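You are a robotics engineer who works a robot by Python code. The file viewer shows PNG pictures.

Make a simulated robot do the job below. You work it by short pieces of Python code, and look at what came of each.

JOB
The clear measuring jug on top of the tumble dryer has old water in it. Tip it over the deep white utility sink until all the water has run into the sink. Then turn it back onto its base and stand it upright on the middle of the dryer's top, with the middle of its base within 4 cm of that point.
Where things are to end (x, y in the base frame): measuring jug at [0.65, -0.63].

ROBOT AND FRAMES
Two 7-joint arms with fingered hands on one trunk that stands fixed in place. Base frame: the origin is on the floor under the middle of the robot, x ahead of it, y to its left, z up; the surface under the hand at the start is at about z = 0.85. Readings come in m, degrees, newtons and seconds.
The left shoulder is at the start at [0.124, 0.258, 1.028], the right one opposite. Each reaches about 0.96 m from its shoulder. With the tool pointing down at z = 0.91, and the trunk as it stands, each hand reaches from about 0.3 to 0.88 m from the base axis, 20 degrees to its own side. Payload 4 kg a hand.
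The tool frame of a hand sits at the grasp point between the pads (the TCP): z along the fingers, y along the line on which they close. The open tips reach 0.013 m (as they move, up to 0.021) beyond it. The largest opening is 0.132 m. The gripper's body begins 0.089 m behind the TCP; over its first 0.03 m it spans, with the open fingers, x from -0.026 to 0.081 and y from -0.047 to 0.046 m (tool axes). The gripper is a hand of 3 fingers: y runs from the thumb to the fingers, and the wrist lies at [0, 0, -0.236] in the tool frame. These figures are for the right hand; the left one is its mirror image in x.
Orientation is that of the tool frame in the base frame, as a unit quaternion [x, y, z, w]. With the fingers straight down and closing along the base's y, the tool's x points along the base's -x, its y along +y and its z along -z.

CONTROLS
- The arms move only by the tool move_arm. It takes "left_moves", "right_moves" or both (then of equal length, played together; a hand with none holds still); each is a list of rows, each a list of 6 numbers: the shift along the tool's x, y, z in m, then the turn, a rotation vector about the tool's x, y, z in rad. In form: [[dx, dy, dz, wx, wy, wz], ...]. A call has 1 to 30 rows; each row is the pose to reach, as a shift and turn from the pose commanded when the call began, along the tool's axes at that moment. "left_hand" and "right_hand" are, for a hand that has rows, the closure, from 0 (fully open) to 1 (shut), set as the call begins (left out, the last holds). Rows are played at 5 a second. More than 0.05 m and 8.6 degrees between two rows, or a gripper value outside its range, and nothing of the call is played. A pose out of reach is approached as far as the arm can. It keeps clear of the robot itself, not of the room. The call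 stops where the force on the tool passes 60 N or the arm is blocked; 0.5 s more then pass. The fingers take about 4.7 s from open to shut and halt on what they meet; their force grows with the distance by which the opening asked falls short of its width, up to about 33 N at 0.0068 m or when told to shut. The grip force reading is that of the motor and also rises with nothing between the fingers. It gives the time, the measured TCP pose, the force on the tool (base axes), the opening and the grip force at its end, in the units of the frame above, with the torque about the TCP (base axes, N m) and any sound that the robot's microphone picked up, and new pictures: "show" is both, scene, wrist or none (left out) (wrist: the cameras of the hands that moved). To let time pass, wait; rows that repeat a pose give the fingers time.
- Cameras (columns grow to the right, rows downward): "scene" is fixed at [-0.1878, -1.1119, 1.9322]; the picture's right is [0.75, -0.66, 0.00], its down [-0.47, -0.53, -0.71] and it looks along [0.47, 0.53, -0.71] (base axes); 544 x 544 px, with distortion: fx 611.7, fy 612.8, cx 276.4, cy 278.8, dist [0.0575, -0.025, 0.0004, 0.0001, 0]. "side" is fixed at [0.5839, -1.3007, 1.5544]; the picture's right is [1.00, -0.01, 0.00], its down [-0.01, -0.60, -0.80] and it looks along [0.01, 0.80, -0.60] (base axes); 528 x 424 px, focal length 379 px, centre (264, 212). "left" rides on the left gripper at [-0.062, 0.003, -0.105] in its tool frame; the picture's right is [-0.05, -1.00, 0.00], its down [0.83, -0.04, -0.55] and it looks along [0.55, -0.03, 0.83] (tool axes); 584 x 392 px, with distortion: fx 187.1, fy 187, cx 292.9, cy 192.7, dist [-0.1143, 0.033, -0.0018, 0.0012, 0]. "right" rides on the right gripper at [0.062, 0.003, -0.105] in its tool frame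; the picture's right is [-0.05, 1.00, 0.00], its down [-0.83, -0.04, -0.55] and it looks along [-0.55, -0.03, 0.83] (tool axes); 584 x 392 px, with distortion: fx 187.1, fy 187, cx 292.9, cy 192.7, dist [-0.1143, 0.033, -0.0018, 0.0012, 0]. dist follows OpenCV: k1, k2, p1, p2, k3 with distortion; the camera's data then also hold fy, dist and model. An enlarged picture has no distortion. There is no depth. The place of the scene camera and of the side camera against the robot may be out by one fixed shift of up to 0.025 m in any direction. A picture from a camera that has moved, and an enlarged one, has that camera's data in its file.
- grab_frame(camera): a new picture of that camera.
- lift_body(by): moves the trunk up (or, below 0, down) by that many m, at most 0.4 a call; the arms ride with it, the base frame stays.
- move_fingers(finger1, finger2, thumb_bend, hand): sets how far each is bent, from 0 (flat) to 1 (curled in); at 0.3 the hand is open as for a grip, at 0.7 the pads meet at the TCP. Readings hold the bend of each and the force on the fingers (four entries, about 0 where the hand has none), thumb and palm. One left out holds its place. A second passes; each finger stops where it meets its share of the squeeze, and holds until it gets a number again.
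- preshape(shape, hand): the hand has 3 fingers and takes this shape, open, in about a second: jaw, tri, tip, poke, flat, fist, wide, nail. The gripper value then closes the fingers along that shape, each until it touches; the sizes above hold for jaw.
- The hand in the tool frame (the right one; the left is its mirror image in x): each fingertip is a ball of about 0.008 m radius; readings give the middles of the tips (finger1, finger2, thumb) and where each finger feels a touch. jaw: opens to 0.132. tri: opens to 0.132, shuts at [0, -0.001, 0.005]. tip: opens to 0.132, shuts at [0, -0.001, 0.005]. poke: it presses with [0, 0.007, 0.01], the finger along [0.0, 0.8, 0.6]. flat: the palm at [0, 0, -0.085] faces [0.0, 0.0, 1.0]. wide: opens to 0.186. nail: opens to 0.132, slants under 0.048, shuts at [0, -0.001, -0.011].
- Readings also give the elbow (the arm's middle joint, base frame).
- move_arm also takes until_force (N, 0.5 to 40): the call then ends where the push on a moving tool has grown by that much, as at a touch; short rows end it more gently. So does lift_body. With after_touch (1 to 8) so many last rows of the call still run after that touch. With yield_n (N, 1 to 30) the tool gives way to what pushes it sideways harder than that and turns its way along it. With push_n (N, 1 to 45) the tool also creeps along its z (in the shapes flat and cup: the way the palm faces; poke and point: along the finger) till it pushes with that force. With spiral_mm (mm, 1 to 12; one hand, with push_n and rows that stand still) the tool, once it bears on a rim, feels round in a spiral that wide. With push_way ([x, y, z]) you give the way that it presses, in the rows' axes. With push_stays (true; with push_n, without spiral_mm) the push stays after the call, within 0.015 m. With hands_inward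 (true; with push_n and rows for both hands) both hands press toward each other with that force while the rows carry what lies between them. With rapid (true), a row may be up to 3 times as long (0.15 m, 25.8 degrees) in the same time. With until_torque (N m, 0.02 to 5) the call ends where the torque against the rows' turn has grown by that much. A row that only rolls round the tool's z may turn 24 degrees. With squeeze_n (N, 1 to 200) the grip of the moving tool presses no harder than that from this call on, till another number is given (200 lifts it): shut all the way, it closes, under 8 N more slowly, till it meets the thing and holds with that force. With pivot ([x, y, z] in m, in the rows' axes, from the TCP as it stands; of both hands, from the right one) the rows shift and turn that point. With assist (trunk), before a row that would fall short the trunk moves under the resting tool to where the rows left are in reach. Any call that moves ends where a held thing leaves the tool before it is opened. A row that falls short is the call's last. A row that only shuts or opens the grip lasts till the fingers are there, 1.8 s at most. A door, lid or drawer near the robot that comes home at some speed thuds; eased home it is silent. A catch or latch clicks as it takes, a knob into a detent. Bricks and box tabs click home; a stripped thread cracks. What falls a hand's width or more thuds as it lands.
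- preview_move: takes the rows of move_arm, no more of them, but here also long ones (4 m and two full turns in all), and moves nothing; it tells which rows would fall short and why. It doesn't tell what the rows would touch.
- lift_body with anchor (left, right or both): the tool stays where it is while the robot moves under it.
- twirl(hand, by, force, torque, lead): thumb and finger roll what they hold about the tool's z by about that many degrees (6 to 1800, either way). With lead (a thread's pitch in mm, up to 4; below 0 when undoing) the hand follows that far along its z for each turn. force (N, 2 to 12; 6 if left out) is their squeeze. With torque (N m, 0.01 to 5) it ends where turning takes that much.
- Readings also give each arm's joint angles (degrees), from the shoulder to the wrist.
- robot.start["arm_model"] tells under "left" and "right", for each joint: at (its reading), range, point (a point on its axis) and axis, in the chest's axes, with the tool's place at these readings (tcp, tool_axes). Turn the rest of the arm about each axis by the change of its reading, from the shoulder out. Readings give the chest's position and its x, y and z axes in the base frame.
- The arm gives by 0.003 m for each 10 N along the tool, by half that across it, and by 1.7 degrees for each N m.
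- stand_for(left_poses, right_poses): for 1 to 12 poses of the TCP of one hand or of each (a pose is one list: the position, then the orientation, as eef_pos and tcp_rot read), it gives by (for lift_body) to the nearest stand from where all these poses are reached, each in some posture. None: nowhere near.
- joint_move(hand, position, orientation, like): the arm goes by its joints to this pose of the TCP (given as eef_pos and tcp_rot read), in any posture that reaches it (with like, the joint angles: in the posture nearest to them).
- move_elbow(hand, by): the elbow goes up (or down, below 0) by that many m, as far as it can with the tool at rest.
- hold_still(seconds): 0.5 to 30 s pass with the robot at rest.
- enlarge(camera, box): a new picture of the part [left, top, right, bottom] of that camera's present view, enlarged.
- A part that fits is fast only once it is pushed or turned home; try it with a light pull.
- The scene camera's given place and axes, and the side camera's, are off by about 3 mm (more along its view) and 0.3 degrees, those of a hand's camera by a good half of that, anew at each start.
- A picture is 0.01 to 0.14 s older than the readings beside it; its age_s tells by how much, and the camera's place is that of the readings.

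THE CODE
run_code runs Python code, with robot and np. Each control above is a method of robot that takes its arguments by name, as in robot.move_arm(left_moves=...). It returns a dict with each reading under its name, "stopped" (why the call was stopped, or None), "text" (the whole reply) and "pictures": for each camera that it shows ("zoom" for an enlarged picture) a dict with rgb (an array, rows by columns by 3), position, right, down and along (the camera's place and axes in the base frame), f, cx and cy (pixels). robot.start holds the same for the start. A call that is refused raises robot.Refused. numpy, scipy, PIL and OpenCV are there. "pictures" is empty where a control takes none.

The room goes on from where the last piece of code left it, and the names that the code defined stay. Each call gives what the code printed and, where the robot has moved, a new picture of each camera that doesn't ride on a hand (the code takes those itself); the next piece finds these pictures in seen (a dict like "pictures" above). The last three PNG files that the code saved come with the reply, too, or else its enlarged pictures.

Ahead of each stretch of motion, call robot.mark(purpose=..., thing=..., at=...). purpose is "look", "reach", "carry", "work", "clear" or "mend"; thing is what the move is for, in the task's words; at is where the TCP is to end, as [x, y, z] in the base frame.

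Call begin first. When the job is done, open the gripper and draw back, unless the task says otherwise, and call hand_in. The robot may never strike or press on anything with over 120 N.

Request:
begin()

```text
The code runs in /workdir/runs/start0.
time: 0.0
left_eef_pos: [0.4908, -0.0048, 1.1884]
left_tcp_rot: [0.0, 1.0, 0.0, -0.002]
left_force: [-0.1, -0.5, 0.5]
left_wrist_torque: [0.03, -0.02, 0.0]
left_width: 0.132
left_grip_force: 0.0
left_shape: jaw
left_bend: [0.3, 0.3, 0.3]
left_finger forces: [0.1, 0.0, 0.0, 0.1, 0.0, 0.1]
left_fingertips: [[-0.0122, 0.0742, 0.0053], [0.0117, 0.0738, 0.0051], [-0.0002, -0.075, 0.0045]]
left_joint angles: [151.6, 14.0, -86.2, 68.8, -55.0, 115.2, -25.8]
left_elbow: [0.3776, 0.3097, 1.2533]
right_eef_pos: [0.5054, -0.492, 1.177]
right_tcp_rot: [0.0, 1.0, 0.001, 0.0]
right_force: [-0.5, -0.1, 0.8]
right_wrist_torque: [0.02, -0.02, -0.02]
right_width: 0.1316
right_grip_force: 0.1
right_shape: jaw
right_bend: [0.3, 0.3, 0.3]
right_finger forces: [0.0, 0.0, 0.0, 0.1, 0.1, 0.0]
right_fingertips: [[0.0122, 0.0734, 0.0049], [-0.0118, 0.0742, 0.005], [-0.0006, -0.0753, 0.0046]]
right_joint angles: [22.1, 138.1, 4.9, 72.8, -44.0, 107.5, 81.7]
right_elbow: [0.1465, -0.483, 1.2849]
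trunk travel left (down, up): [-0.088, 0.373]
chest position: [0.0918, -0.0025, 1.0414]
chest axes: [[0.9361, 0.0006, -0.3518], [0.0, 1.0, 0.0016], [0.3518, -0.0015, 0.9361]]
at 0 s; pictures: scene, side
```

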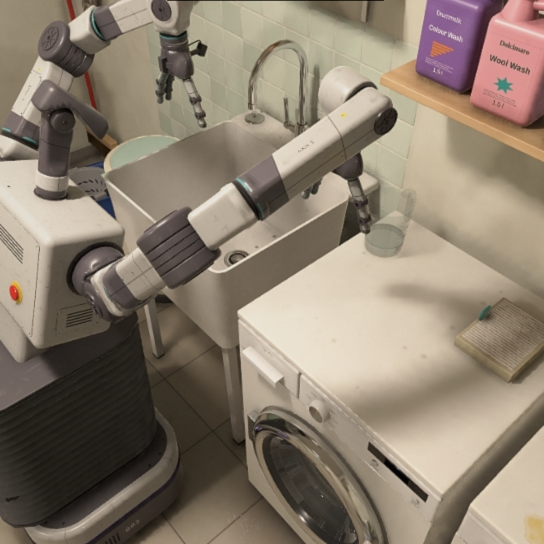

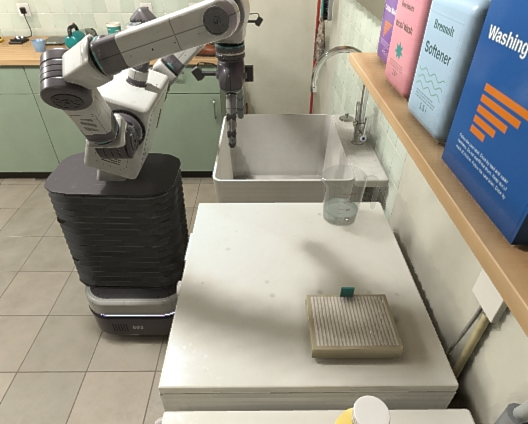

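```python
from PIL import Image
import numpy as np
print(robot.start.keys())
print(robot.start['arm_model'])
a=robot.enlarge(camera='scene',box=[340,170,440,270])
b=robot.enlarge(camera='side',box=[300,150,390,240])
c=robot.grab_frame(camera='right')
for n,p in (('a',a),('b',b),('c',c)):
    for k,v in p['pictures'].items():
        Image.fromarray(v['rgb']).save(n+'.png'); print(k,{q:(w if q!='rgb' else w.shape) for q,w in v.items()})
```

```text
dict_keys(['stopped', 'text', 'time', 'left_eef_pos', 'left_tcp_rot', 'left_force', 'left_wrist_torque', 'left_width', 'left_grip_force', 'left_shape', 'left_bend', 'left_finger forces', 'left_fingertips', 'left_joint angles', 'left_elbow', 'right_eef_pos', 'right_tcp_rot', 'right_force', 'right_wrist_torque', 'right_width', 'right_grip_force', 'right_shape', 'right_bend', 'right_finger forces', 'right_fingertips', 'right_joint angles', 'right_elbow', 'trunk travel left (down, up)', 'chest position', 'chest axes', 'pictures', 'arm_model'])
{'left': {'at': [151.64, 14.0, -86.19, 68.75, -55.0, 115.16, -25.79], 'range': [[-66.0, 170.0], [-23.0, 147.0], [-147.0, 147.0], [2.0, 144.0], [-164.0, 164.0], [-115.0, 115.0], [-172.0, 172.0]], 'point': [[0.0347, 0.1863, -0.0007], [0.0347, 0.2599, -0.0008], [0.0812, 0.2846, 0.0864], [0.1915, 0.3119, 0.2976], [0.2301, 0.2331, 0.3842], [0.23, -0.0014, 0.4999], [0.2495, -0.0015, 0.4485]], 'axis': [[-0.0006, -1.0, 0.0015], [-0.8824, 0.0012, 0.4705], [-0.4566, -0.243, -0.8558], [0.888, -0.0656, -0.4552], [-0.2162, 0.814, -0.5392], [0.8418, 0.4351, 0.3194], [-0.3557, 0.0023, 0.9346]], 'slides': [False, False, False, False, False, False, False], 'tcp': [0.314, -0.0019, 0.279], 'tool_axes': [[-0.9346, 0.0, -0.3557], [0.0008, 1.0, -0.0021], [0.3557, -0.0023, -0.9346]]}, 'right': {'at': [22.12, 138.15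, 4.9, 72.77, -44.01, 107.52, 81.75], 'range': [[-66.0, 170.0], [-23.0, 147.0], [-147.0, 147.0], [2.0, 144.0], [-164.0, 164.0], [-115.0, 115.0], [-172.0, 172.0]], 'point': [[0.0344, -0.183, -0.0001], [0.0344, -0.2565, 0.0], [0.0054, -0.3243, 0.0702], [-0.0338, -0.4807, 0.2478], [0.0415, -0.5176, 0.3381], [0.2465, -0.4876, 0.4976], [0.2661, -0.4878, 0.4462]], 'axis': [[-0.0006, -1.0, 0.0015], [-0.9245, -0.0001, -0.3812], [-0.2843, -0.666, 0.6896], [-0.332, 0.7432, 0.5809], [0.7748, -0.1364, 0.6173], [0.1351, 0.9896, 0.0491], [0.3558, -0.0022, -0.9346]], 'slides': [False, False, False, False, False, False, False], 'tcp': [0.3306, -0.4882, 0.2767], 'tool_axes': [[-0.9346, 0.0002, -0.3558], [0.0009, 1.0, -0.002], [0.3558, -0.0022, -0.9346]]}}
zoom {'position': array([-0.1878, -1.1119,  1.9322]), 'right': array([ 0.7498, -0.6616,  0.    ]), 'down': array([-0.4671, -0.5294, -0.7082]), 'along': array([ 0.4686,  0.531 , -0.706 ]), 'f': 3340.4, 'cx': -346.3, 'cy': 591.7, 'age_s': 0.122, 'rgb': (544, 544, 3)}
zoom {'position': array([ 0.5839, -1.3007,  1.5544]), 'right': array([ 1.    , -0.0092,  0.    ]), 'down': array([-0.0056, -0.6035, -0.7973]), 'along': array([ 0.0074,  0.7973, -0.6036]), 'f': 1786.4, 'cx': -117.6, 'cy': 292.1, 'age_s': 0.12, 'rgb': (424, 528, 3)}
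right {'position': array([ 0.4427, -0.4879,  1.2832]), 'right': array([ 5.150e-02,  9.986e-01, -2.000e-04]), 'down': array([ 0.832 , -0.0428,  0.5532]), 'along': array([ 0.5525, -0.0287, -0.833 ]), 'f': 187.1, 'cx': 292.9, 'cy': 192.7, 'fy': 187.0, 'dist': array([-0.1143,  0.033 , -0.0018,  0.0012,  0.    ]), 'model': 'radial', 'age_s': 0.095, 'rgb': (392, 584, 3)}
at 0 s; pictures: a.png, b.png, c.png
```

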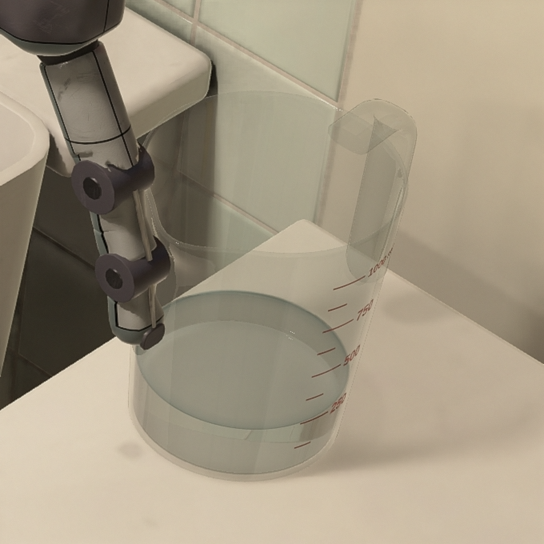

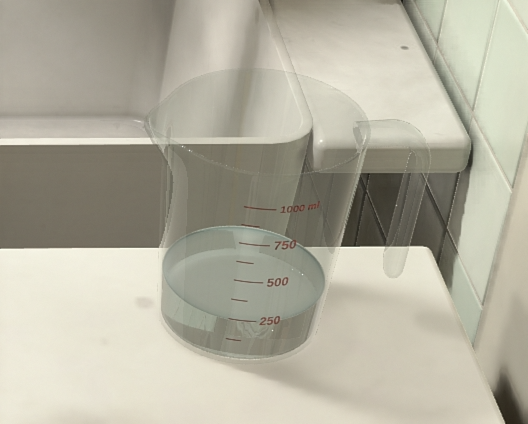

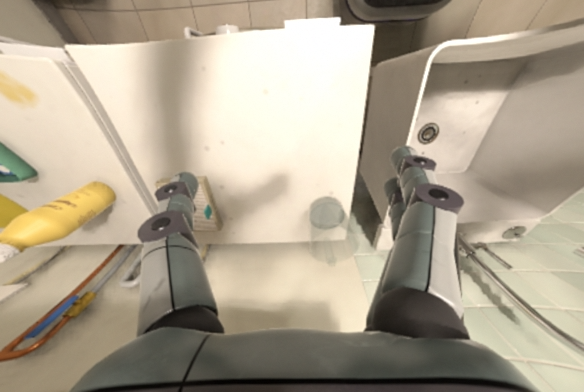

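```python
import cv2
from scipy.spatial.transform import Rotation as Rot
def ray(p,u,v):
    f=p['f'];fy=p.get('fy',f)
    if 'dist' in p and p['dist'] is not None:
        K=np.array([[f,0,p['cx']],[0,fy,p['cy']],[0,0,1.]])
        x,y=cv2.undistortPointsIter(np.array([[[u,v]]],float),K,np.array(p['dist']),None,None,(3,100,1e-9))[0,0]
    else: x,y=(u-p['cx'])/f,(v-p['cy'])/fy
    d=x*np.array(p['right'])+y*np.array(p['down'])+np.array(p['along'])
    return np.array(p['position']),d/np.linalg.norm(d)
def onz(p,u,v,z):
    o,d=ray(p,u,v); return o+d*(z-o[2])/d[2]
def proj(p,X):
    X=np.atleast_2d(X)-np.array(p['position'])
    c=np.stack([X@p['right'],X@p['down'],X@p['along']],1)
    x=c[:,0]/c[:,2];y=c[:,1]/c[:,2]
    if 'dist' in p and p['dist'] is not None:
        k1,k2,p1,p2,k3=p['dist'];r2=x*x+y*y;s=1+k1*r2+k2*r2*r2+k3*r2**3
        x,y=x*s+2*p1*x*y+p2*(r2+2*x*x),y*s+p1*(r2+2*y*y)+2*p2*x*y
    return np.stack([p['f']*x+p['cx'],p.get('fy',p['f'])*y+p['cy']],1)
def tri(*obs):
    A=np.zeros((3,3));b=np.zeros(3);rs=[]
    for p,u,v in obs:
        o,d=ray(p,u,v);M=np.eye(3)-np.outer(d,d);A+=M;b+=M@o;rs.append((o,M))
    X=np.linalg.solve(A,b)
    return X,[np.linalg.norm(M@(X-o)) for o,M in rs]
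np.set_printoptions(precision=4,suppress=True)
Za=a['pictures']['zoom'];Zb=b['pictures']['zoom'];R0=c['pictures']['right']
S=robot.start['pictures']['scene'];D=robot.start['pictures']['side']
def zoom(cam,box,name=None):
    p=robot.enlarge(camera=cam,box=box)['pictures']['zoom']
    if name: Image.fromarray(p['rgb']).save(name)
    return p
Zc=zoom('right',[280,185,400,275],'a.png')
L0=robot.grab_frame(camera='left')['pictures']['left'];Image.fromarray(L0['rgb']).resize((1168,784),Image.LANCZOS).save('b.png')
Zd=zoom('side',[190,30,430,230],'c.png')
print(Zc['rgb'].shape,Zd['rgb'].shape)
for uv in [(198,203),(381,202),(159,387),(459,389)]: print(onz(D,*uv,.85))
for uv in [(238,311),(441,498),(395.5,210.5)]: print(onz(S,*uv,.85))
for uv in [(374,25),(66,45)]: print(onz(R0,*uv,.85))
print(tri((D,198,203),(S,238,311),(R0,374,25)))
print(tri((D,159,387),(S,441,498),(R0,66,45)))
print(tri((Zb,428,247),(Za,303,219)))
```

```text
(391, 584, 3) (424, 528, 3)
[ 0.3833 -0.321   0.85  ]
[ 0.9661 -0.3209  0.85  ]
[ 0.3866 -0.9227  0.85  ]
[ 0.9586 -0.9319  0.85  ]
[ 0.3903 -0.3187  0.85  ]
[ 0.3812 -0.9224  0.85  ]
[ 0.9614 -0.3159  0.85  ]
[ 0.3683 -0.3352  0.85  ]
[ 0.3676 -0.9235  0.85  ]
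(array([ 0.3792, -0.3377,  0.8665]), [np.float64(0.0085816969777941), np.float64(0.005604745000753272), np.float64(0.008769659517348006)])
(array([ 0.3781, -0.922 ,  0.8508]), [np.float64(0.008402984411513555), np.float64(0.0024113268524829923), np.float64(0.010294321349744916)])
(array([ 0.9662, -0.3129,  0.8444]), [np.float64(0.0016891279301271993), np.float64(0.0016891279301268073)])
at 0 s; pictures: a.png, b.png, c.png
```

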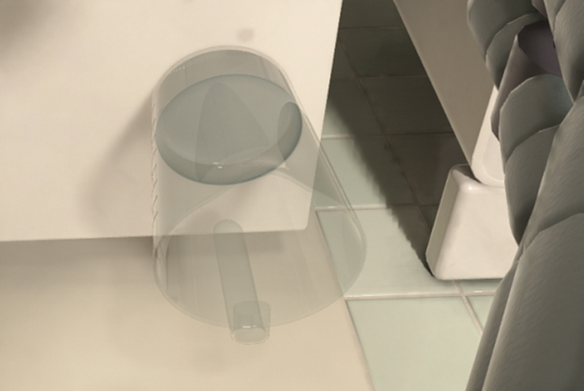

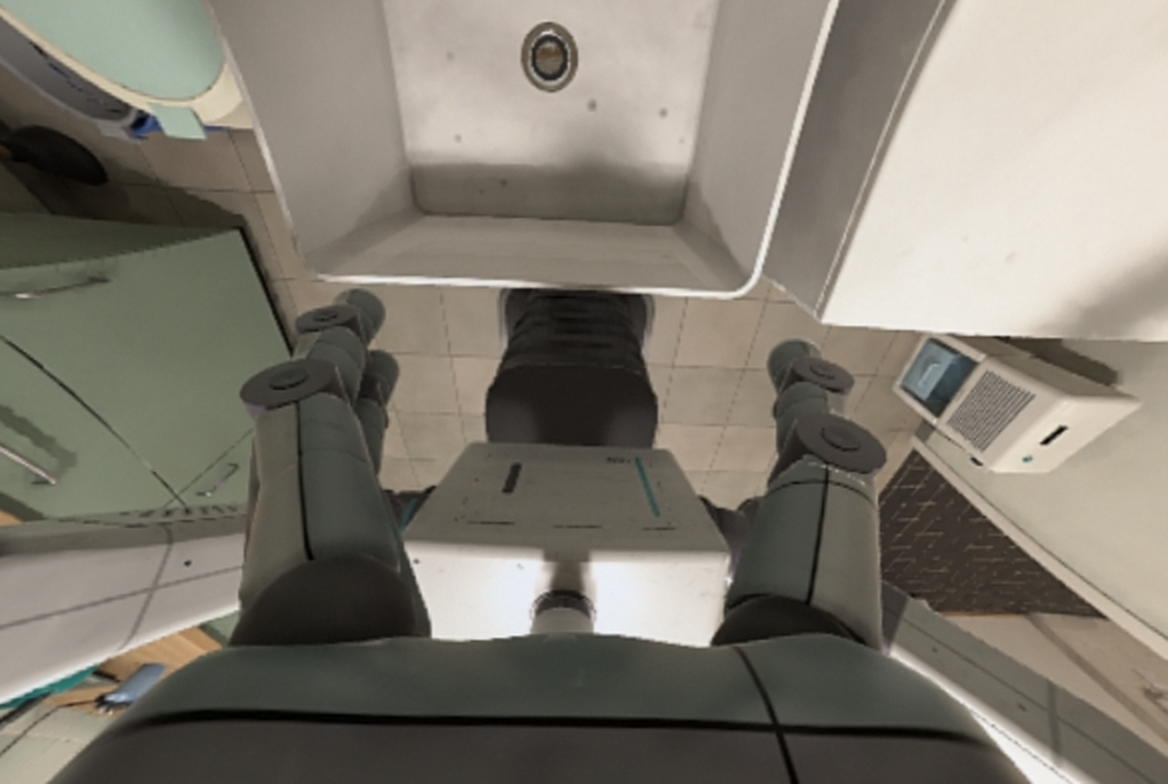

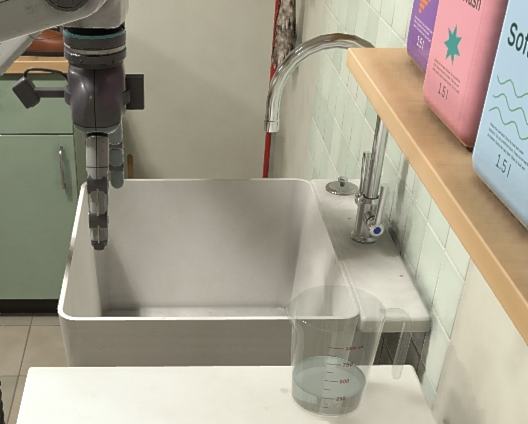

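```python
print(tri((L0,410.3,160),(R0,374,25)), tri((D,198,203),(S,238,311)))
print(onz(Zc,308,230,.85))
st=robot.start
for h in ('left','right'):
    Rm=Rot.from_quat(st[h+'_tcp_rot']); T=np.array(st[h+'_eef_pos'])+Rm.apply(st[h+'_fingertips'])
    print(h,T,proj(S,T),proj(D,T))
Ze=zoom('scene',[140,50,230,140],'a.png')
Zf=zoom('side',[195,90,275,160],'b.png')
Zg=zoom('right',[330,0,420,60],'c.png')
for h in ('left','right'):
    Rm=Rot.from_quat(st[h+'_tcp_rot']); T=np.array(st[h+'_eef_pos'])+Rm.apply(st[h+'_fingertips'])
    print(h,proj(Ze,T),proj(Zf,T),proj(Za,T))
```

```text
(array([ 0.3691, -0.3322,  0.8394]), [np.float64(0.0026258525876243855), np.float64(0.0026258525876243248)]) (array([ 0.3855, -0.3252,  0.8555]), [np.float64(0.0022755632857616513), np.float64(0.002275563285761602)])
[ 0.9327 -0.3324  0.85  ]
left [[ 0.503   0.0694  1.1831]
 [ 0.4791  0.069   1.1833]
 [ 0.491  -0.0798  1.1839]] [[166.8123 104.9382]
 [158.5347 108.2323]
 [199.832  131.6915]] [[237.0493  59.1804]
 [230.1463  59.1423]
 [230.9887  72.2553]]
right [[ 0.4932 -0.4186  1.1722]
 [ 0.5172 -0.4178  1.1721]
 [ 0.506  -0.5673  1.1722]] [[302.3745 205.1665]
 [310.7888 200.1118]
 [361.5034 239.2471]] [[223.8514 119.7073]
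 [233.628  119.575 ]
 [224.6077 148.0175]]
left [[162.223  330.7796]
 [112.3648 350.7167]
 [360.4953 490.1627]] [[ 276.4679 -186.582 ]
 [ 234.6582 -186.8128]
 [ 239.7603 -107.3918]] [[-941.3103 -350.6832]
 [-986.1858 -332.7387]
 [-762.8529 -207.2286]]
right [[ 980.7543  932.203 ]
 [1031.722   901.7003]
 [1338.9536 1138.5347]] [[196.532  180.0111]
 [255.7462 179.2098]
 [201.1129 351.4772]] [[-204.5813  190.6351]
 [-158.7073  163.1808]
 [ 117.8202  376.3464]]
at 0 s; pictures: a.png, b.png, c.png
```

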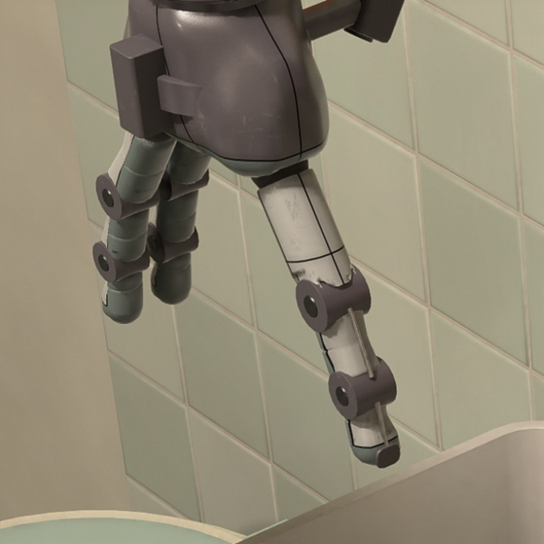

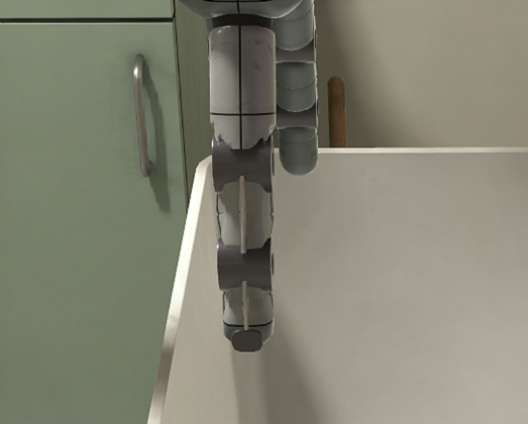

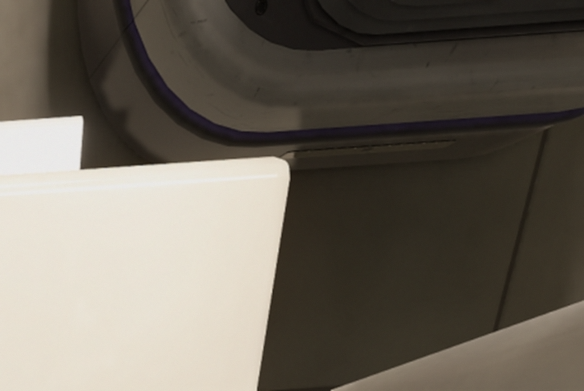

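```python
from scipy.optimize import least_squares
TL=np.array(st['left_eef_pos'])+Rot.from_quat(st['left_tcp_rot']).apply(st['left_fingertips'])
TR=np.array(st['right_eef_pos'])+Rot.from_quat(st['right_tcp_rot']).apply(st['right_fingertips'])
obs=[(Ze,TL[0],171,285),(Ze,TL[1],121,305),(Ze,TL[2],372,446),(Zf,TR[1],298,157),(Zf,TR[2],248,328),(Za,TR[2],134,326)]
def res(s): return np.concatenate([proj(p,X+s)[0]-[u,v] for p,X,u,v in obs])
r=least_squares(res,np.zeros(3));print(r.x,r.fun)
SH=r.x
def fix(p):
    q=dict(p);q['position']=np.array(p['position'])-SH;return q
S_,D_,Za_,Zb_,Zd_=map(fix,(S,D,Za,Zb,Zd))
print(tri((D_,198,203),(S_,238,311),(R0,374,25),(L0,410.3,160)))
print(tri((D_,159,387),(S_,441,498),(R0,66,45)))
print(tri((Zb_,428,247),(Za_,303,219),(Zc,308,230)))
for n,p in (('a',Za),('b',Zb),('c',Zc)):
    im=p['rgb'];g=cv2.cvtColor(im,cv2.COLOR_RGB2LAB);g[...,0]=cv2.createCLAHE(3.0,(4,4)).apply(g[...,0]);im=cv2.cvtColor(g,cv2.COLOR_LAB2RGB)
    Image.fromarray(im).resize((im.shape[1]*2,im.shape[0]*2),Image.LANCZOS).save(n+'.png')
```

```text
[0.0161 0.0119 0.0066] [ 5.8088  6.2375  6.3762  5.7392  2.6674  1.1671 -2.0735 -4.9884 -0.4879
 -8.8583 -7.7405 -1.1139]
(array([ 0.37  , -0.3321,  0.8434]), [np.float64(0.0029559604327926607), np.float64(0.003685911264235488), np.float64(0.0029996794212077816), np.float64(0.0034845278841720982)])
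(array([ 0.3675, -0.9331,  0.8398]), [np.float64(0.0020686783589458054), np.float64(0.0006123175313972394), np.float64(0.0016863461015863028)])
(array([ 0.9486, -0.3266,  0.8383]), [np.float64(0.0007819159366174008), np.float64(0.0027916841411917905), np.float64(0.0020981506170347584)])
at 0 s; pictures: a.png, b.png, c.png
```

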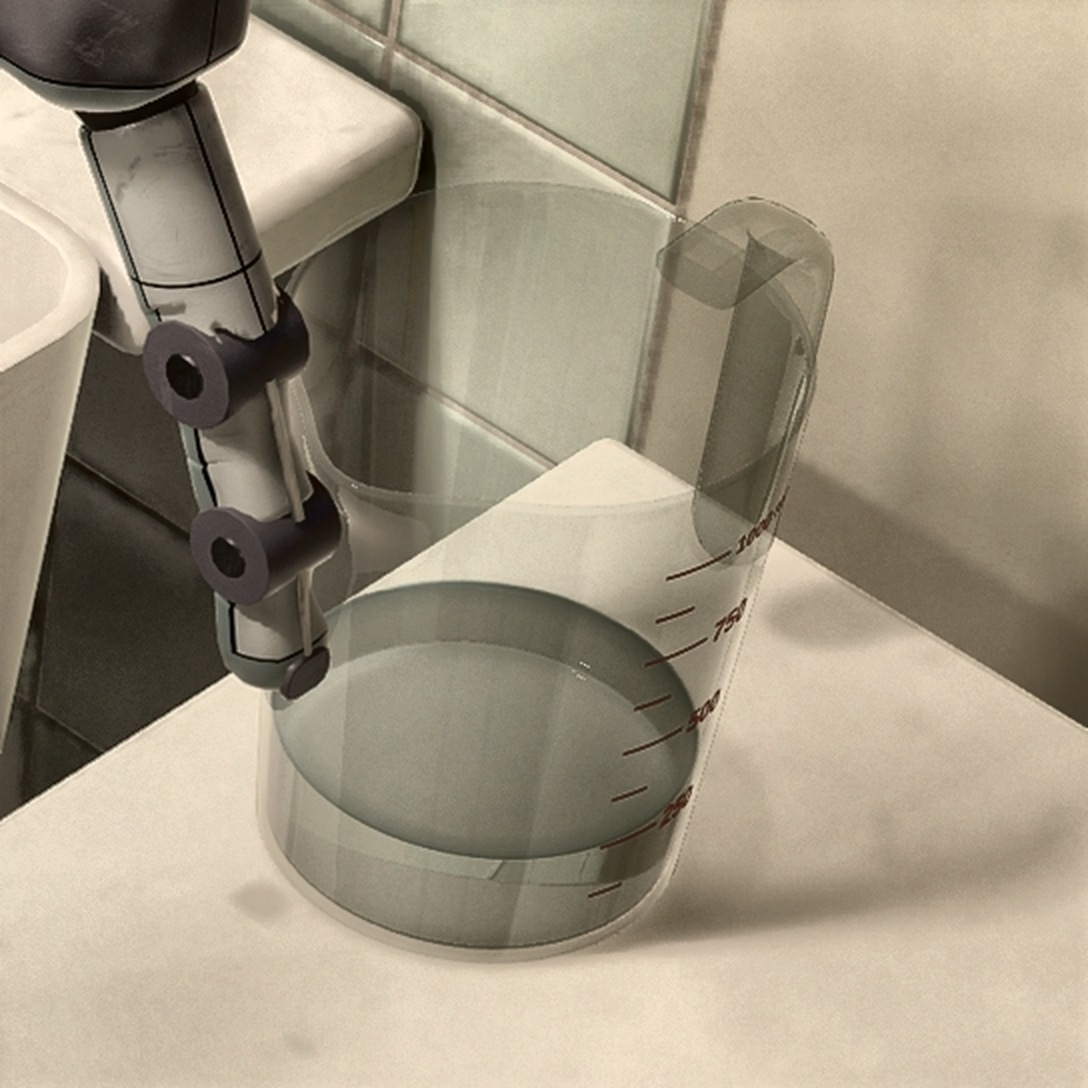

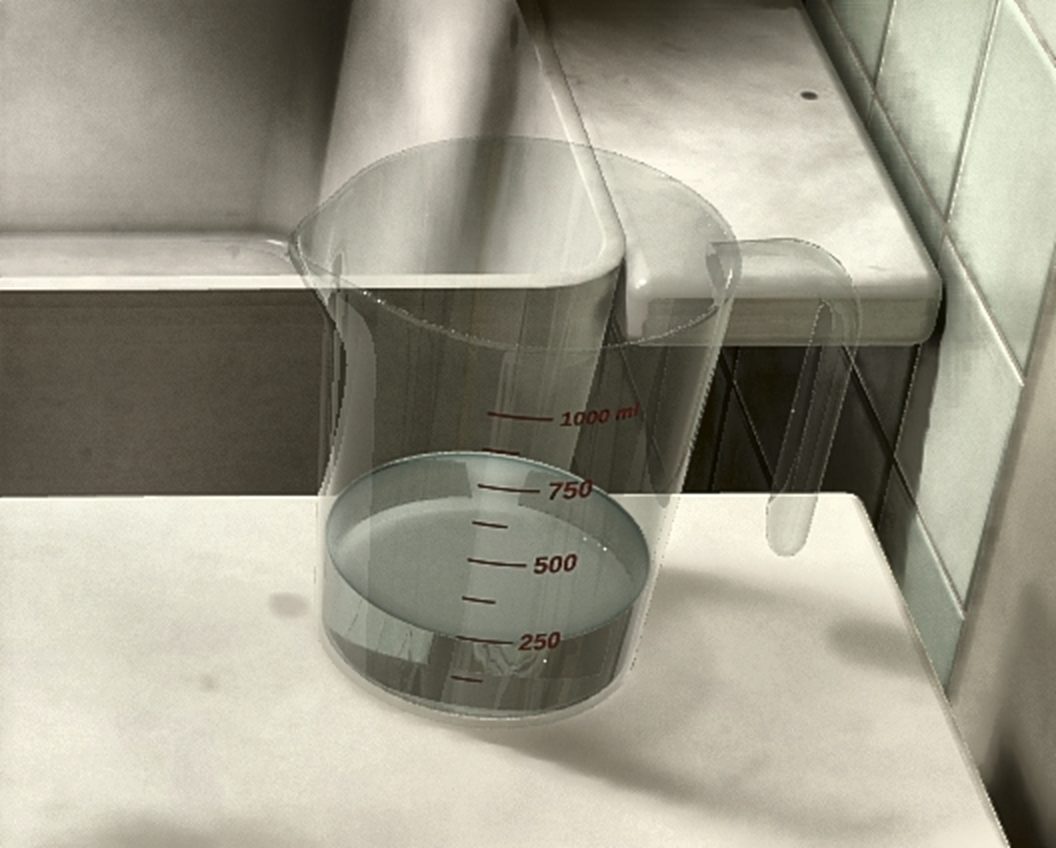

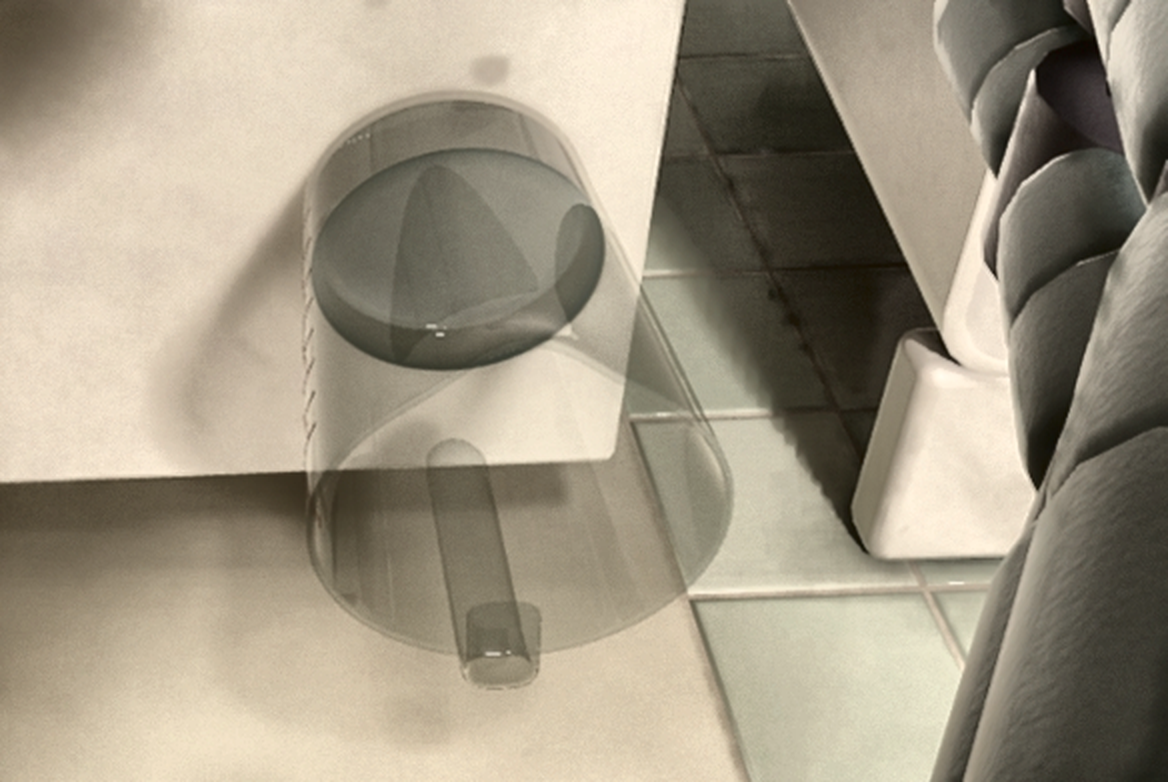

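```python
pts={'water':[(Za_,[(272,700),(300,770),(400,840),(520,859),(620,838),(697,750),(650,650),(560,597),(460,581),(370,595)]),
 (Zb_,[(328,540),(360,597),(490,641),(600,617),(650,555),(600,483),(485,452),(380,473)]),
 (Zc,[(313,265),(345,335),(440,370),(540,342),(604,245),(570,181),(470,148),(370,178)])],
 'base':[(Za_,[(262,830),(330,912),(490,963),(600,944),(665,895)]),(Zb_,[(325,655),(380,705),(480,727),(570,713),(627,672)]),(Zc,[(330,145),(390,101),(455,90),(520,106),(565,148)])],
 'top':[(Za_,[(420,193),(520,182),(620,196),(815,370),(700,492),(580,514),(460,508)]),(Zb_,[(420,150),(510,136),(620,155),(700,200),(740,265),(680,327),(560,349),(450,330)]),(Zc,[(308,535),(350,610),(440,650),(600,640),(690,580),(733,490),(700,420)])]}
for k,v in pts.items():
    def f(q):
        return np.array([np.linalg.norm(onz(p,u/2,w/2,q[2])[:2]-q[:2])-q[3] for p,l in v for u,w in l])
    r=least_squares(f,[.8,-.4,.9,.05]);print(k,r.x,np.abs(r.fun).max())
print('spout',tri((Zb_,289/2,244/2),(Zc,548/2,335/2)))
print('handle bottom',tri((Zb_,787/2,540/2),(Zc,456/2,458/2),(Za_,735/2,525/2)))
print('handle top',tri((Zb_,830/2,275/2),(Zc,500/2,668/2),(Za_,785/2,235/2)))
print('spot',tri((Zb_,287/2,604/2),(Zc,490/2,69/2),(Za_,260/2,900/2)))
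# sink
print('drain',tri((L0,549/2,56/2),(R0,428,132),(S_,236,259)))
print('sink near right corner',tri((L0,752/2,288/2),(R0,439,45),(Zd_,61,315)))
for uv in [(61,315),(357,315),(310,181),(85,181)]: print(onz(Zd_,*uv,.88))
print('tap outlet',tri((S_,253,108),(Zd_,272,129)))
print('tap top',tri((S_,285,43),(Zd_,335,39)))
print('shelf corner',tri((S_,381,76),(Zd_,348,50)))
for uv in [(306,297),(386,295),(403,350),(312,350)]: print(onz(D_,*uv,.86))
```

```text
water [ 0.8044 -0.4057  0.8774  0.0504] 0.0052546040590788
base [ 0.8023 -0.4079  0.8455  0.0506] 0.005515749310508071
top [ 0.8055 -0.4044  0.9884  0.0599] 0.004834356145254806
spout (array([ 0.7321, -0.4035,  0.985 ]), [np.float64(0.0007748820590628213), np.float64(0.0007748820590627732)])
handle bottom (array([ 0.9015, -0.4015,  0.8771]), [np.float64(0.0030071564068445923), np.float64(0.0027414498135804196), np.float64(0.00568591206446848)])
handle top (array([ 0.8965, -0.402 ,  0.9723]), [np.float64(0.0007087306762643641), np.float64(0.0028441628410632754), np.float64(0.002157831260852554)])
spot (array([ 0.7451, -0.3928,  0.8438]), [np.float64(0.0014366131119787882), np.float64(0.0030249018890243177), np.float64(0.0036290049937484086)])
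drain (array([0.6711, 0.0635, 0.5452]), [np.float64(0.006902602272354487), np.float64(0.009526611018244415), np.float64(0.006467652260656117)])
sink near right corner (array([ 0.4086, -0.2117,  0.8594]), [np.float64(0.0062725510704741), np.float64(0.006446515049620375), np.float64(0.0008240220954823944)])
[ 0.4134 -0.2463  0.88  ]
[ 0.8744 -0.2505  0.88  ]
[0.8802 0.2706 0.88  ]
[0.4135 0.2749 0.88  ]
tap outlet (array([0.7644, 0.0714, 1.0596]), [np.float64(0.00014297899370139546), np.float64(0.00014297899370139202)])
tap top (array([0.8513, 0.0402, 1.2202]), [np.float64(0.00551341315881094), np.float64(0.005513413158811146)])
shelf corner (array([ 0.7873, -0.3395,  1.2979]), [np.float64(0.0015487025534736056), np.float64(0.0015487025534732899)])
[ 0.6706 -0.7314  0.86  ]
[ 0.8577 -0.7272  0.86  ]
[ 0.854  -0.8706  0.86  ]
[ 0.6693 -0.8689  0.86  ]
at 0 s; pictures: none, as the robot has not moved
```

```python
def onx(p,u,v,x):
    o,d=ray(p,u,v); return o+d*(x-o[0])/d[0]
Ze_=fix(Ze)
t=onx(Ze_,372,446,.491)
for uv in [(283,180),(333,302),(363,388),(372,446)]:
    q=onx(Ze_,*uv,.491)-t;print('thumb',-.075+q[1],.0045-q[2])
t=onx(Za_,134,326,.506)
for uv in [(70,55),(113,181),(133,270),(134,326)]:
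    q=onx(Za_,*uv,.506)-t;print('thumbR',-.075+q[1],.0045-q[2])
AM=st['arm_model']
def fk(q,h='right',s=st,full=False):
    m=AM[h];Rm=np.eye(3);tt=np.zeros(3);P=[]
    for i in range(7):
        p=np.array(m['point'][i]);ax=np.array(m['axis'][i]);ax/=np.linalg.norm(ax)
        P.append(Rm@p+tt)
        Ri=Rot.from_rotvec(ax*np.radians(q[i]-m['at'][i])).as_matrix()
        tt=tt+Rm@(p-Ri@p);Rm=Rm@Ri
    C=np.array(s['chest axes']).T;c0=np.array(s['chest position'])
    pos=C@(Rm@np.array(m['tcp'])+tt)+c0;Ro=C@Rm@np.array(m['tool_axes']).T
    if full: return pos,Ro,np.array(P)@C.T+c0
    return pos,Ro
q0=np.array(st['right_joint angles']);print(fk(q0,full=True))
lo,hi=np.array(AM['right']['range']).T
def ik(p,Rm,qi,w=2e-4,s=st):
    def f(q):
        a,b=fk(q,s=s);return np.concatenate([(a-p)*10,Rot.from_matrix(b@Rm.T).as_rotvec()*2,(q-qi)*w])
    r=least_squares(f,np.clip(qi,lo+2.1,hi-2.1),bounds=(lo+2,hi-2));return r.x,np.linalg.norm(r.fun[:6])
def ori(h,pitch,up=True,tilt=0):
    h=np.radians(h);p=np.radians(pitch)
    f=np.array([np.cos(h),np.sin(h),0]);z=f*np.cos(p)-np.array([0,0,np.sin(p)])
    x=f*np.sin(p)+np.array([0,0,np.cos(p)])
    if not up:x=-x
    M=np.stack([x,np.cross(z,x),z],1)
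    return Rot.from_rotvec(-f*np.radians(tilt)).as_matrix()@M
from scipy.spatial.transform import Slerp
def chain(poses,qi,n=8,s=st):
    q=qi.copy();p0,R0_=fk(q,s=s)
    for p,Rm in poses:
        sl=Slerp([0,1],Rot.from_matrix([R0_,Rm]));e=0
        for t in np.linspace(0,1,n+1)[1:]:
            q,ee=ik(p0+(np.array(p)-p0)*t,sl(t).as_matrix(),q,s=s);e=max(e,ee)
        P=fk(q,s=s,full=True)[2]
        print(np.round(q),round(e,4),'elbow',P[3],'wrist',P[5]);p0,R0_=np.array(p),Rm
for up in (True,False):
    print(up)
    chain([((.74,-.51,.94),ori(60,15,up)),((.804,-.405,.91),ori(60,15,up)),((.62,-.08,1.0),ori(45,15,up)),((.62,-.08,1.0),ori(45,15,up,60)),((.62,-.08,1.0),ori(45,15,up,125))],q0)
```

```text
thumb -0.033471526452966846 -0.08717213888506786
thumb -0.05837747493929206 -0.04836862152750649
thumb -0.07273568932096434 -0.019007472625089675
thumb -0.075 0.0045
thumbR -0.0334426714146127 -0.08728172824576025
thumbR -0.05805586948240764 -0.048781953857957645
thumbR -0.07140262298217463 -0.018272748658838937
thumbR -0.075 0.0045
(array([ 0.4987, -0.4909,  1.1829]), array([[-1.0001, -0.0012,  0.0039],
       [-0.0011,  1.    ,  0.0003],
       [-0.0039,  0.0003, -1.0001]]), array([[ 0.124 , -0.1855,  1.0289],
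       [ 0.124 , -0.259 ,  1.0289],
       [ 0.1216, -0.327 ,  1.1046],
       [ 0.1474, -0.4838,  1.2843],
       [ 0.2497, -0.5208,  1.3422],
       [ 0.4978, -0.4909,  1.4192],
       [ 0.498 , -0.491 ,  1.3642]]))
True
[-37. 121.  12.  58.  35.  78. 154.] 0.0 elbow [ 0.2942 -0.5456  1.1009] wrist [ 0.6258 -0.7077  1.0012]
[-44. 130.  18.  63.  41.  67. 150.] 0.0 elbow [ 0.3406 -0.5126  1.0999] wrist [ 0.6898 -0.6027  0.9712]
[-49. 110.  63. 138.  14. -21. 170.] 0.0003 elbow [ 0.2632 -0.568   1.0666] wrist [ 0.4585 -0.2414  1.0612]
[-45. 116.  53. 139. -13. -41. 138.] 0.0 elbow [ 0.287  -0.5534  1.084 ] wrist [ 0.4211 -0.2039  1.0306]
[-42. 122.  40. 132. -47. -51. 103.] 0.0 elbow [ 0.3084 -0.5369  1.0999] wrist [ 0.4231 -0.206   0.9649]
False
[-45. 116.  31.  55.  21.  76. -20.] 0.0001 elbow [ 0.282  -0.5583  1.0707] wrist [ 0.6258 -0.7077  1.0013]
[-51. 124.  35.  60.  27.  64. -23.] 0.0 elbow [ 0.3283 -0.529   1.0694] wrist [ 0.6898 -0.6027  0.9713]
[-40. 111.  53. 137.   7. -19.  -2.] 0.0001 elbow [ 0.2619 -0.5657  1.0853] wrist [ 0.4585 -0.2414  1.0613]
[-34. 119.  42. 139. -17. -40. -34.] 0.0 elbow [ 0.2859 -0.546   1.1168] wrist [ 0.421  -0.2039  1.0306]
[-30. 129.  29. 132. -46. -56. -68.] 0.0 elbow [ 0.315  -0.5146  1.1491] wrist [ 0.4231 -0.2059  0.9649]
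at 0 s; pictures: none, as the robot has not moved
```

```python
CMD=[np.array(st['right_eef_pos']),Rot.from_quat(st['right_tcp_rot']).as_matrix()]
def rows(poses):
    p0,M0=CMD
    return [[float(x) for x in np.concatenate([M0.T@(p-p0),Rot.from_matrix(M0.T@M).as_rotvec()])] for p,M in poses]
def steps(poses):
    L=[tuple(CMD)]+list(poses)
    return max(np.linalg.norm(b[0]-a[0]) for a,b in zip(L,L[1:])),max(np.degrees(Rot.from_matrix(a[1].T@b[1]).magnitude()) for a,b in zip(L,L[1:]))
def brief(r):
    print('stopped',r['stopped'],'t',r['time'])
    print('\n'.join(l for l in r['text'].split('\n') if not l.startswith('left_')))
def go(poses,**k):
    global last
    r=robot.move_arm(right_moves=rows(poses),**k);last=r
    if r['stopped'] is None: CMD[:]=[np.array(poses[-1][0]),poses[-1][1]]
    else: CMD[:]=[np.array(r['right_eef_pos']),Rot.from_quat(r['right_tcp_rot']).as_matrix()]
    brief(r);return r
def ss(t): t=np.clip(t,0,1);return t*t*(3-2*t)
def bez(P,t):
    P=[np.array(p,float) for p in P]
    while len(P)>1:P=[a+(b-a)*t for a,b in zip(P,P[1:])]
    return P[0]
def sl(A,B,t): return Slerp([0,1],Rot.from_matrix([A,B]))(float(np.clip(t,0,1))).as_matrix()
J=np.array([.804,-.4055,.842]);H=65;MG=ori(H,20,False)
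fw=np.array([np.cos(np.radians(H)),np.sin(np.radians(H)),0])
G=J+[0,0,.070]+fw*.006
PRE=G-MG[:,2]*.095
N=19
app=[(bez([CMD[0],CMD[0]+[.08,-.03,-.06],PRE-MG[:,2]*.08,PRE],ss(i/N)),sl(CMD[1],MG,ss(i/N))) for i in range(1,N+1)]
print(G,PRE,steps(app))
print(robot.preview_move(right_moves=rows(app+[(G,MG),(G+[0,0,.08],MG),(np.array([.68,-.07,1.01]),ori(35,20,False)),(np.array([.68,-.07,1.01]),ori(35,20,False,60)),(np.array([.68,-.07,1.03]),ori(35,20,False,120)),(np.array([.68,-.07,1.01]),ori(35,20,False,60)),(np.array([.68,-.2,1.01]),ori(35,20,False,0)),(np.array([.65,-.63,.912]),ori(40,20,False,0))]))['text'])
```

```text
[ 0.8065 -0.4001  0.912 ] [ 0.7688 -0.481   0.9445] (np.float64(0.03355254379138403), np.float64(7.300134193258143))
every row is in reach
right fingertips at the last pose, as now bent (base frame): [[0.601, -0.572, 0.903], [0.607, -0.567, 0.925], [0.699, -0.684, 0.915]]
at 0 s; pictures: scene, side
```

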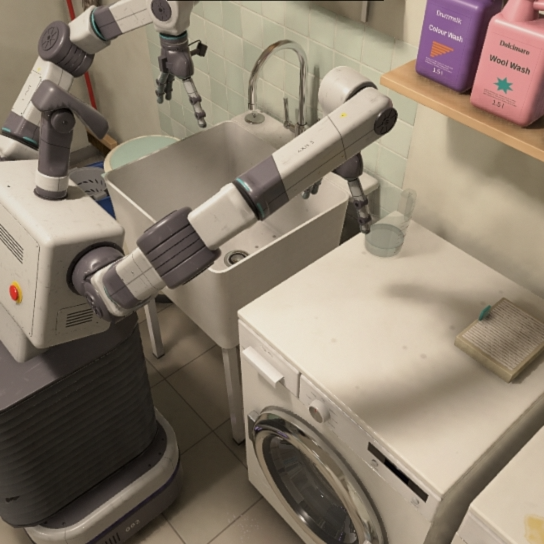

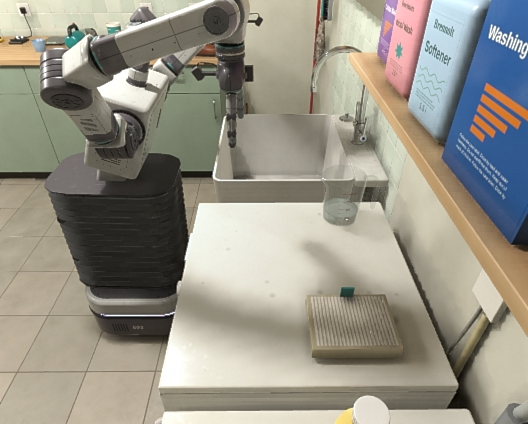

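```python
robot.mark(purpose='reach',thing='measuring jug',at=[float(x) for x in G])
r=go(app,right_hand=0,show='wrist')
W1=r['pictures']['right']
def circ(c,rad,n=48): 
    a=np.linspace(0,2*np.pi,n);return np.array(c)+rad*np.stack([np.cos(a),np.sin(a),0*a],1)
def overlay(p,P,name,s=2):
    im=cv2.resize(p['rgb'],None,fx=s,fy=s,interpolation=cv2.INTER_CUBIC)
    for u,v in proj(p,P): cv2.circle(im,(int(round((u+.5)*s-.5)),int(round((v+.5)*s-.5))),1,(255,0,0),-1)
    Image.fromarray(im).save(name)
model=np.vstack([circ(J,.0506),circ(J+[0,0,.146],.06),[[.7321,-.4035,.985],[.9015,-.4015,.877],[.8965,-.402,.972]]])
overlay(W1,model,'a.png')
```

```text
stopped None t 5.0
time: 5.0
right_eef_pos: [0.7658, -0.4806, 0.9476]
right_tcp_rot: [-0.441, 0.69, 0.308, 0.484]
right_force: [0.9, -0.6, -0.8]
right_wrist_torque: [-0.01, 0.0, 0.01]
right_width: 0.1316
right_grip_force: 0.1
right_shape: jaw
right_bend: [0.3, 0.3, 0.3]
right_finger forces: [0.1, 0.1, 0.0, 0.0, 0.0, 0.0]
right_fingertips: [[0.0122, 0.0734, 0.0049], [-0.0118, 0.0742, 0.005], [-0.0006, -0.0753, 0.0046]]
right_joint angles: [-50.0, 121.6, 37.5, 47.2, 14.9, 80.5, -15.8]
right_elbow: [0.318, -0.537, 1.0741]
right joints allow a turn about the tool's z of: [200.0, -160.0]
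trunk travel left (down, up): [-0.088, 0.373]
chest position: [0.0919, -0.0029, 1.0408]
chest axes: [[0.9359, 0.0008, -0.3524], [0.0, 1.0, 0.0021], [0.3524, -0.002, 0.9359]]
at 5 s; pictures: scene, side, a.png
```

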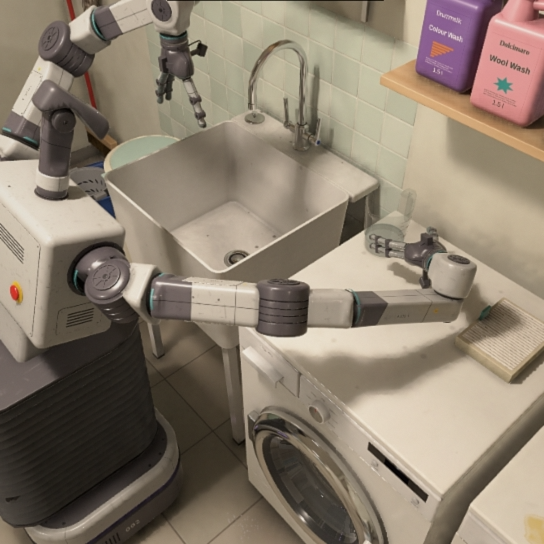

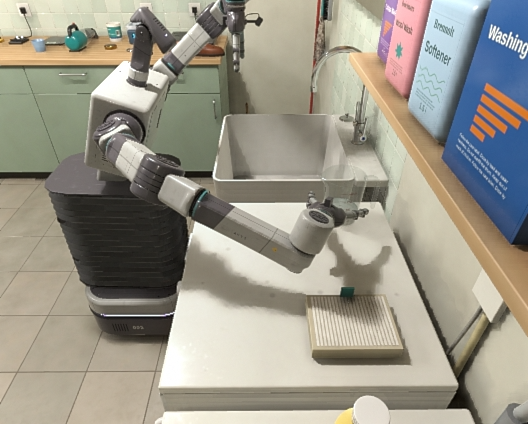

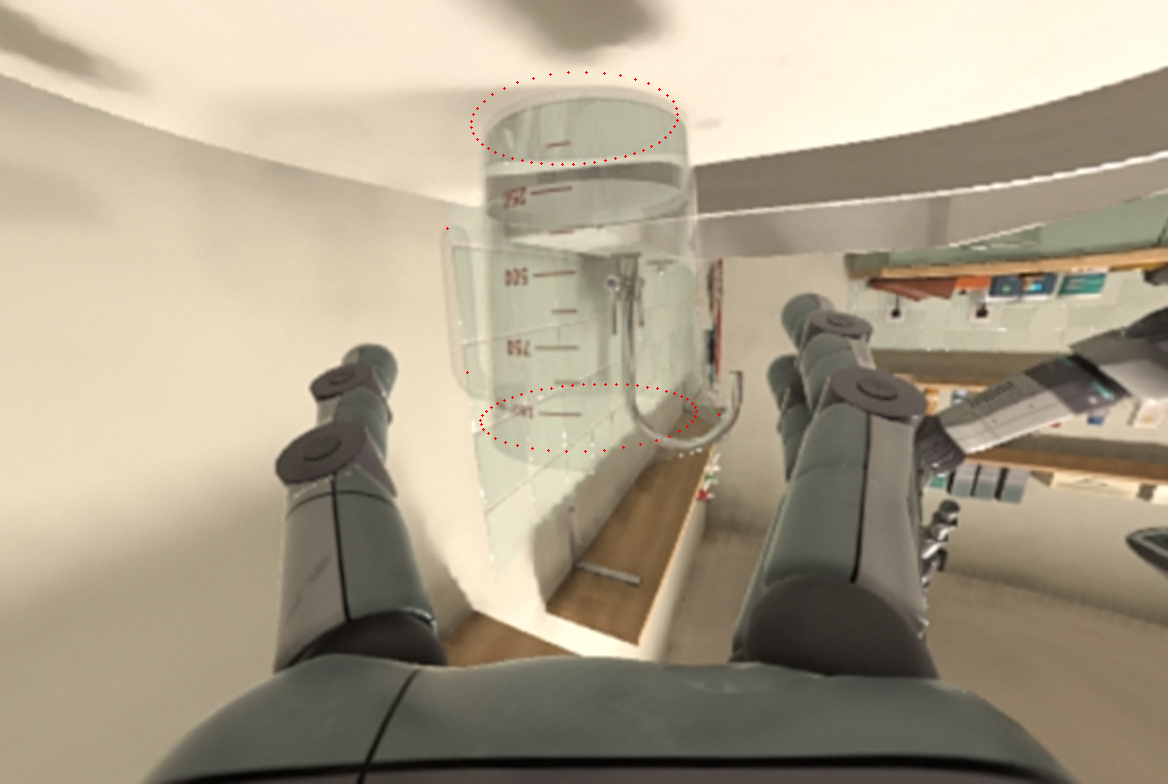

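```python
W2=zoom('right',[200,30,380,250])
def enh(p):
    q=dict(p);g=cv2.cvtColor(p['rgb'],cv2.COLOR_RGB2LAB);g[...,0]=cv2.createCLAHE(3.0,(4,4)).apply(g[...,0]);q['rgb']=cv2.cvtColor(g,cv2.COLOR_LAB2RGB);return q
overlay(enh(W2),model,'a.png')
print(W2['position'])
Z1=zoom('scene',[350,170,490,310],'b.png')
```

```text
[ 0.7123 -0.5885  0.9249]
at 5 s; pictures: a.png, b.png
```

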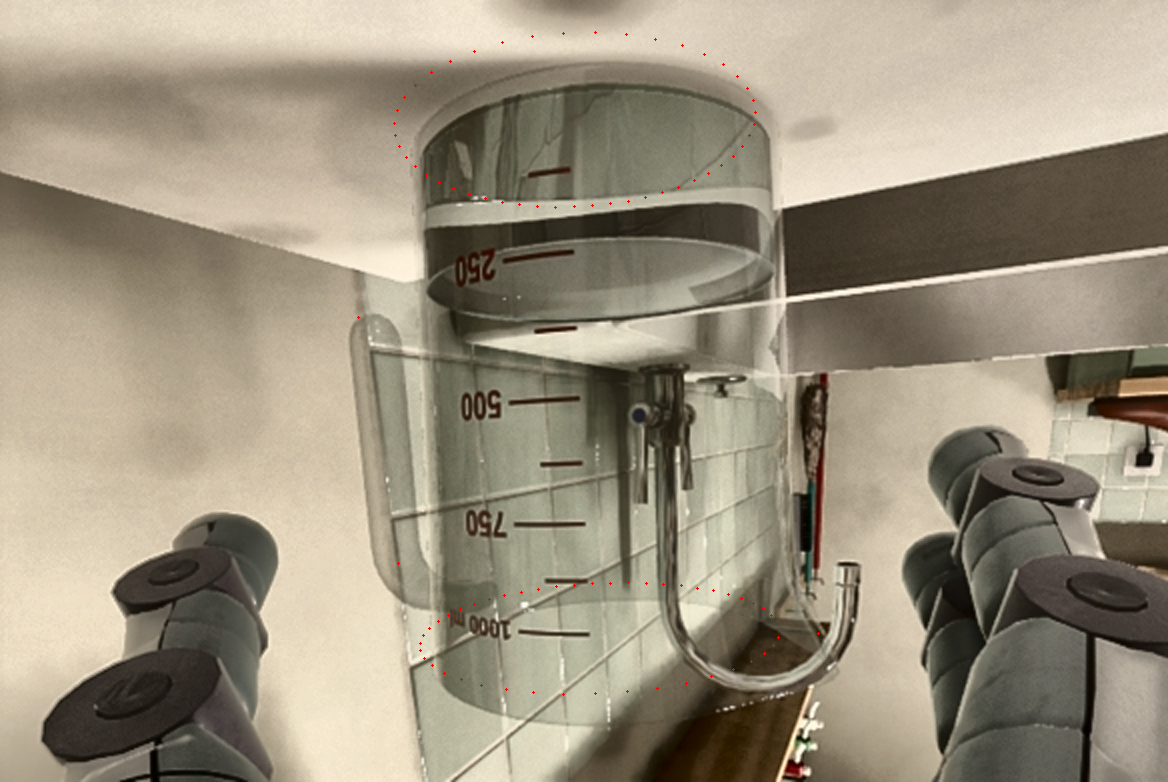

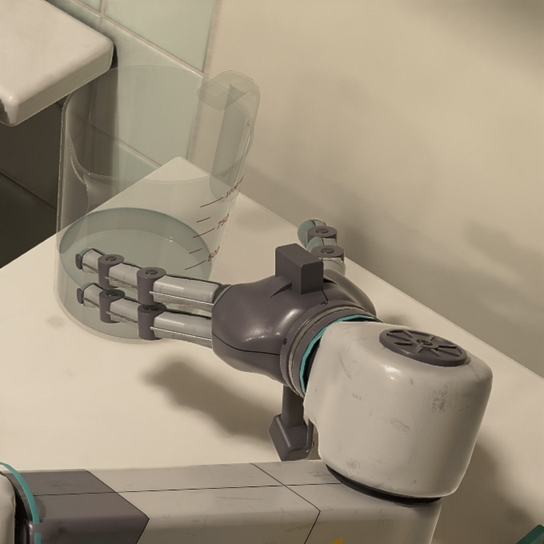

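```python
ob={'base':[(416,145),(450,104),(520,73),(600,61),(690,72),(750,98),(777,135)],'top':[(440,680),(500,712),(600,724),(700,712),(600,601)],'water':[(427,287),(540,320),(700,305),(773,267),(620,237)]}
def cd(p,c,rad,l):
    U=proj(p,circ(c,rad,1440));return [np.min(np.linalg.norm(U-(np.array(uv)+.5)/2+.5,axis=1))*np.linalg.norm(c-p['position'])/p['f']*1000 for uv in l]
def f(q):
    c=q[:3];geo={'base':(0,q[3]),'top':(q[4],q[5]),'water':(q[6],q[7])};e=[]
    for k,(dz,rad) in geo.items():
        e+=cd(W2,c+[0,0,dz],rad,ob[k])
        for i,(p,l) in enumerate(pts[k]): e+=cd(p,c+[0,0,dz]+q[8+3*i:11+3*i],rad,l)
    return np.concatenate([e,q[8:]*100])
r=least_squares(f,np.concatenate([[.80,-.403,.85,.05,.146,.06,.035,.05],np.zeros(9)]),diff_step=None,x_scale=.001)
print(r.x,np.abs(r.fun).max())
JF=r.x.copy()
pm=np.array(last['right_eef_pos']);Mm=Rot.from_quat(last['right_tcp_rot']).as_matrix()
print('centre in tool',Mm.T@(JF[:3]+[0,0,.068]-pm))
print(Rot.from_matrix(Mm@MG.T).as_rotvec()*57.3)
```

```text
[ 0.7975 -0.4071  0.8495  0.0498  0.1447  0.0599  0.0333  0.0499  0.0018
 -0.0015  0.0026  0.0041 -0.0078  0.0002  0.0007 -0.0013 -0.0035] 2.8843269987210287
centre in tool [0.001  0.0023 0.0855]
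[-0.0195 -0.1078  0.0936]
at 5 s; pictures: none, as the robot has not moved
```

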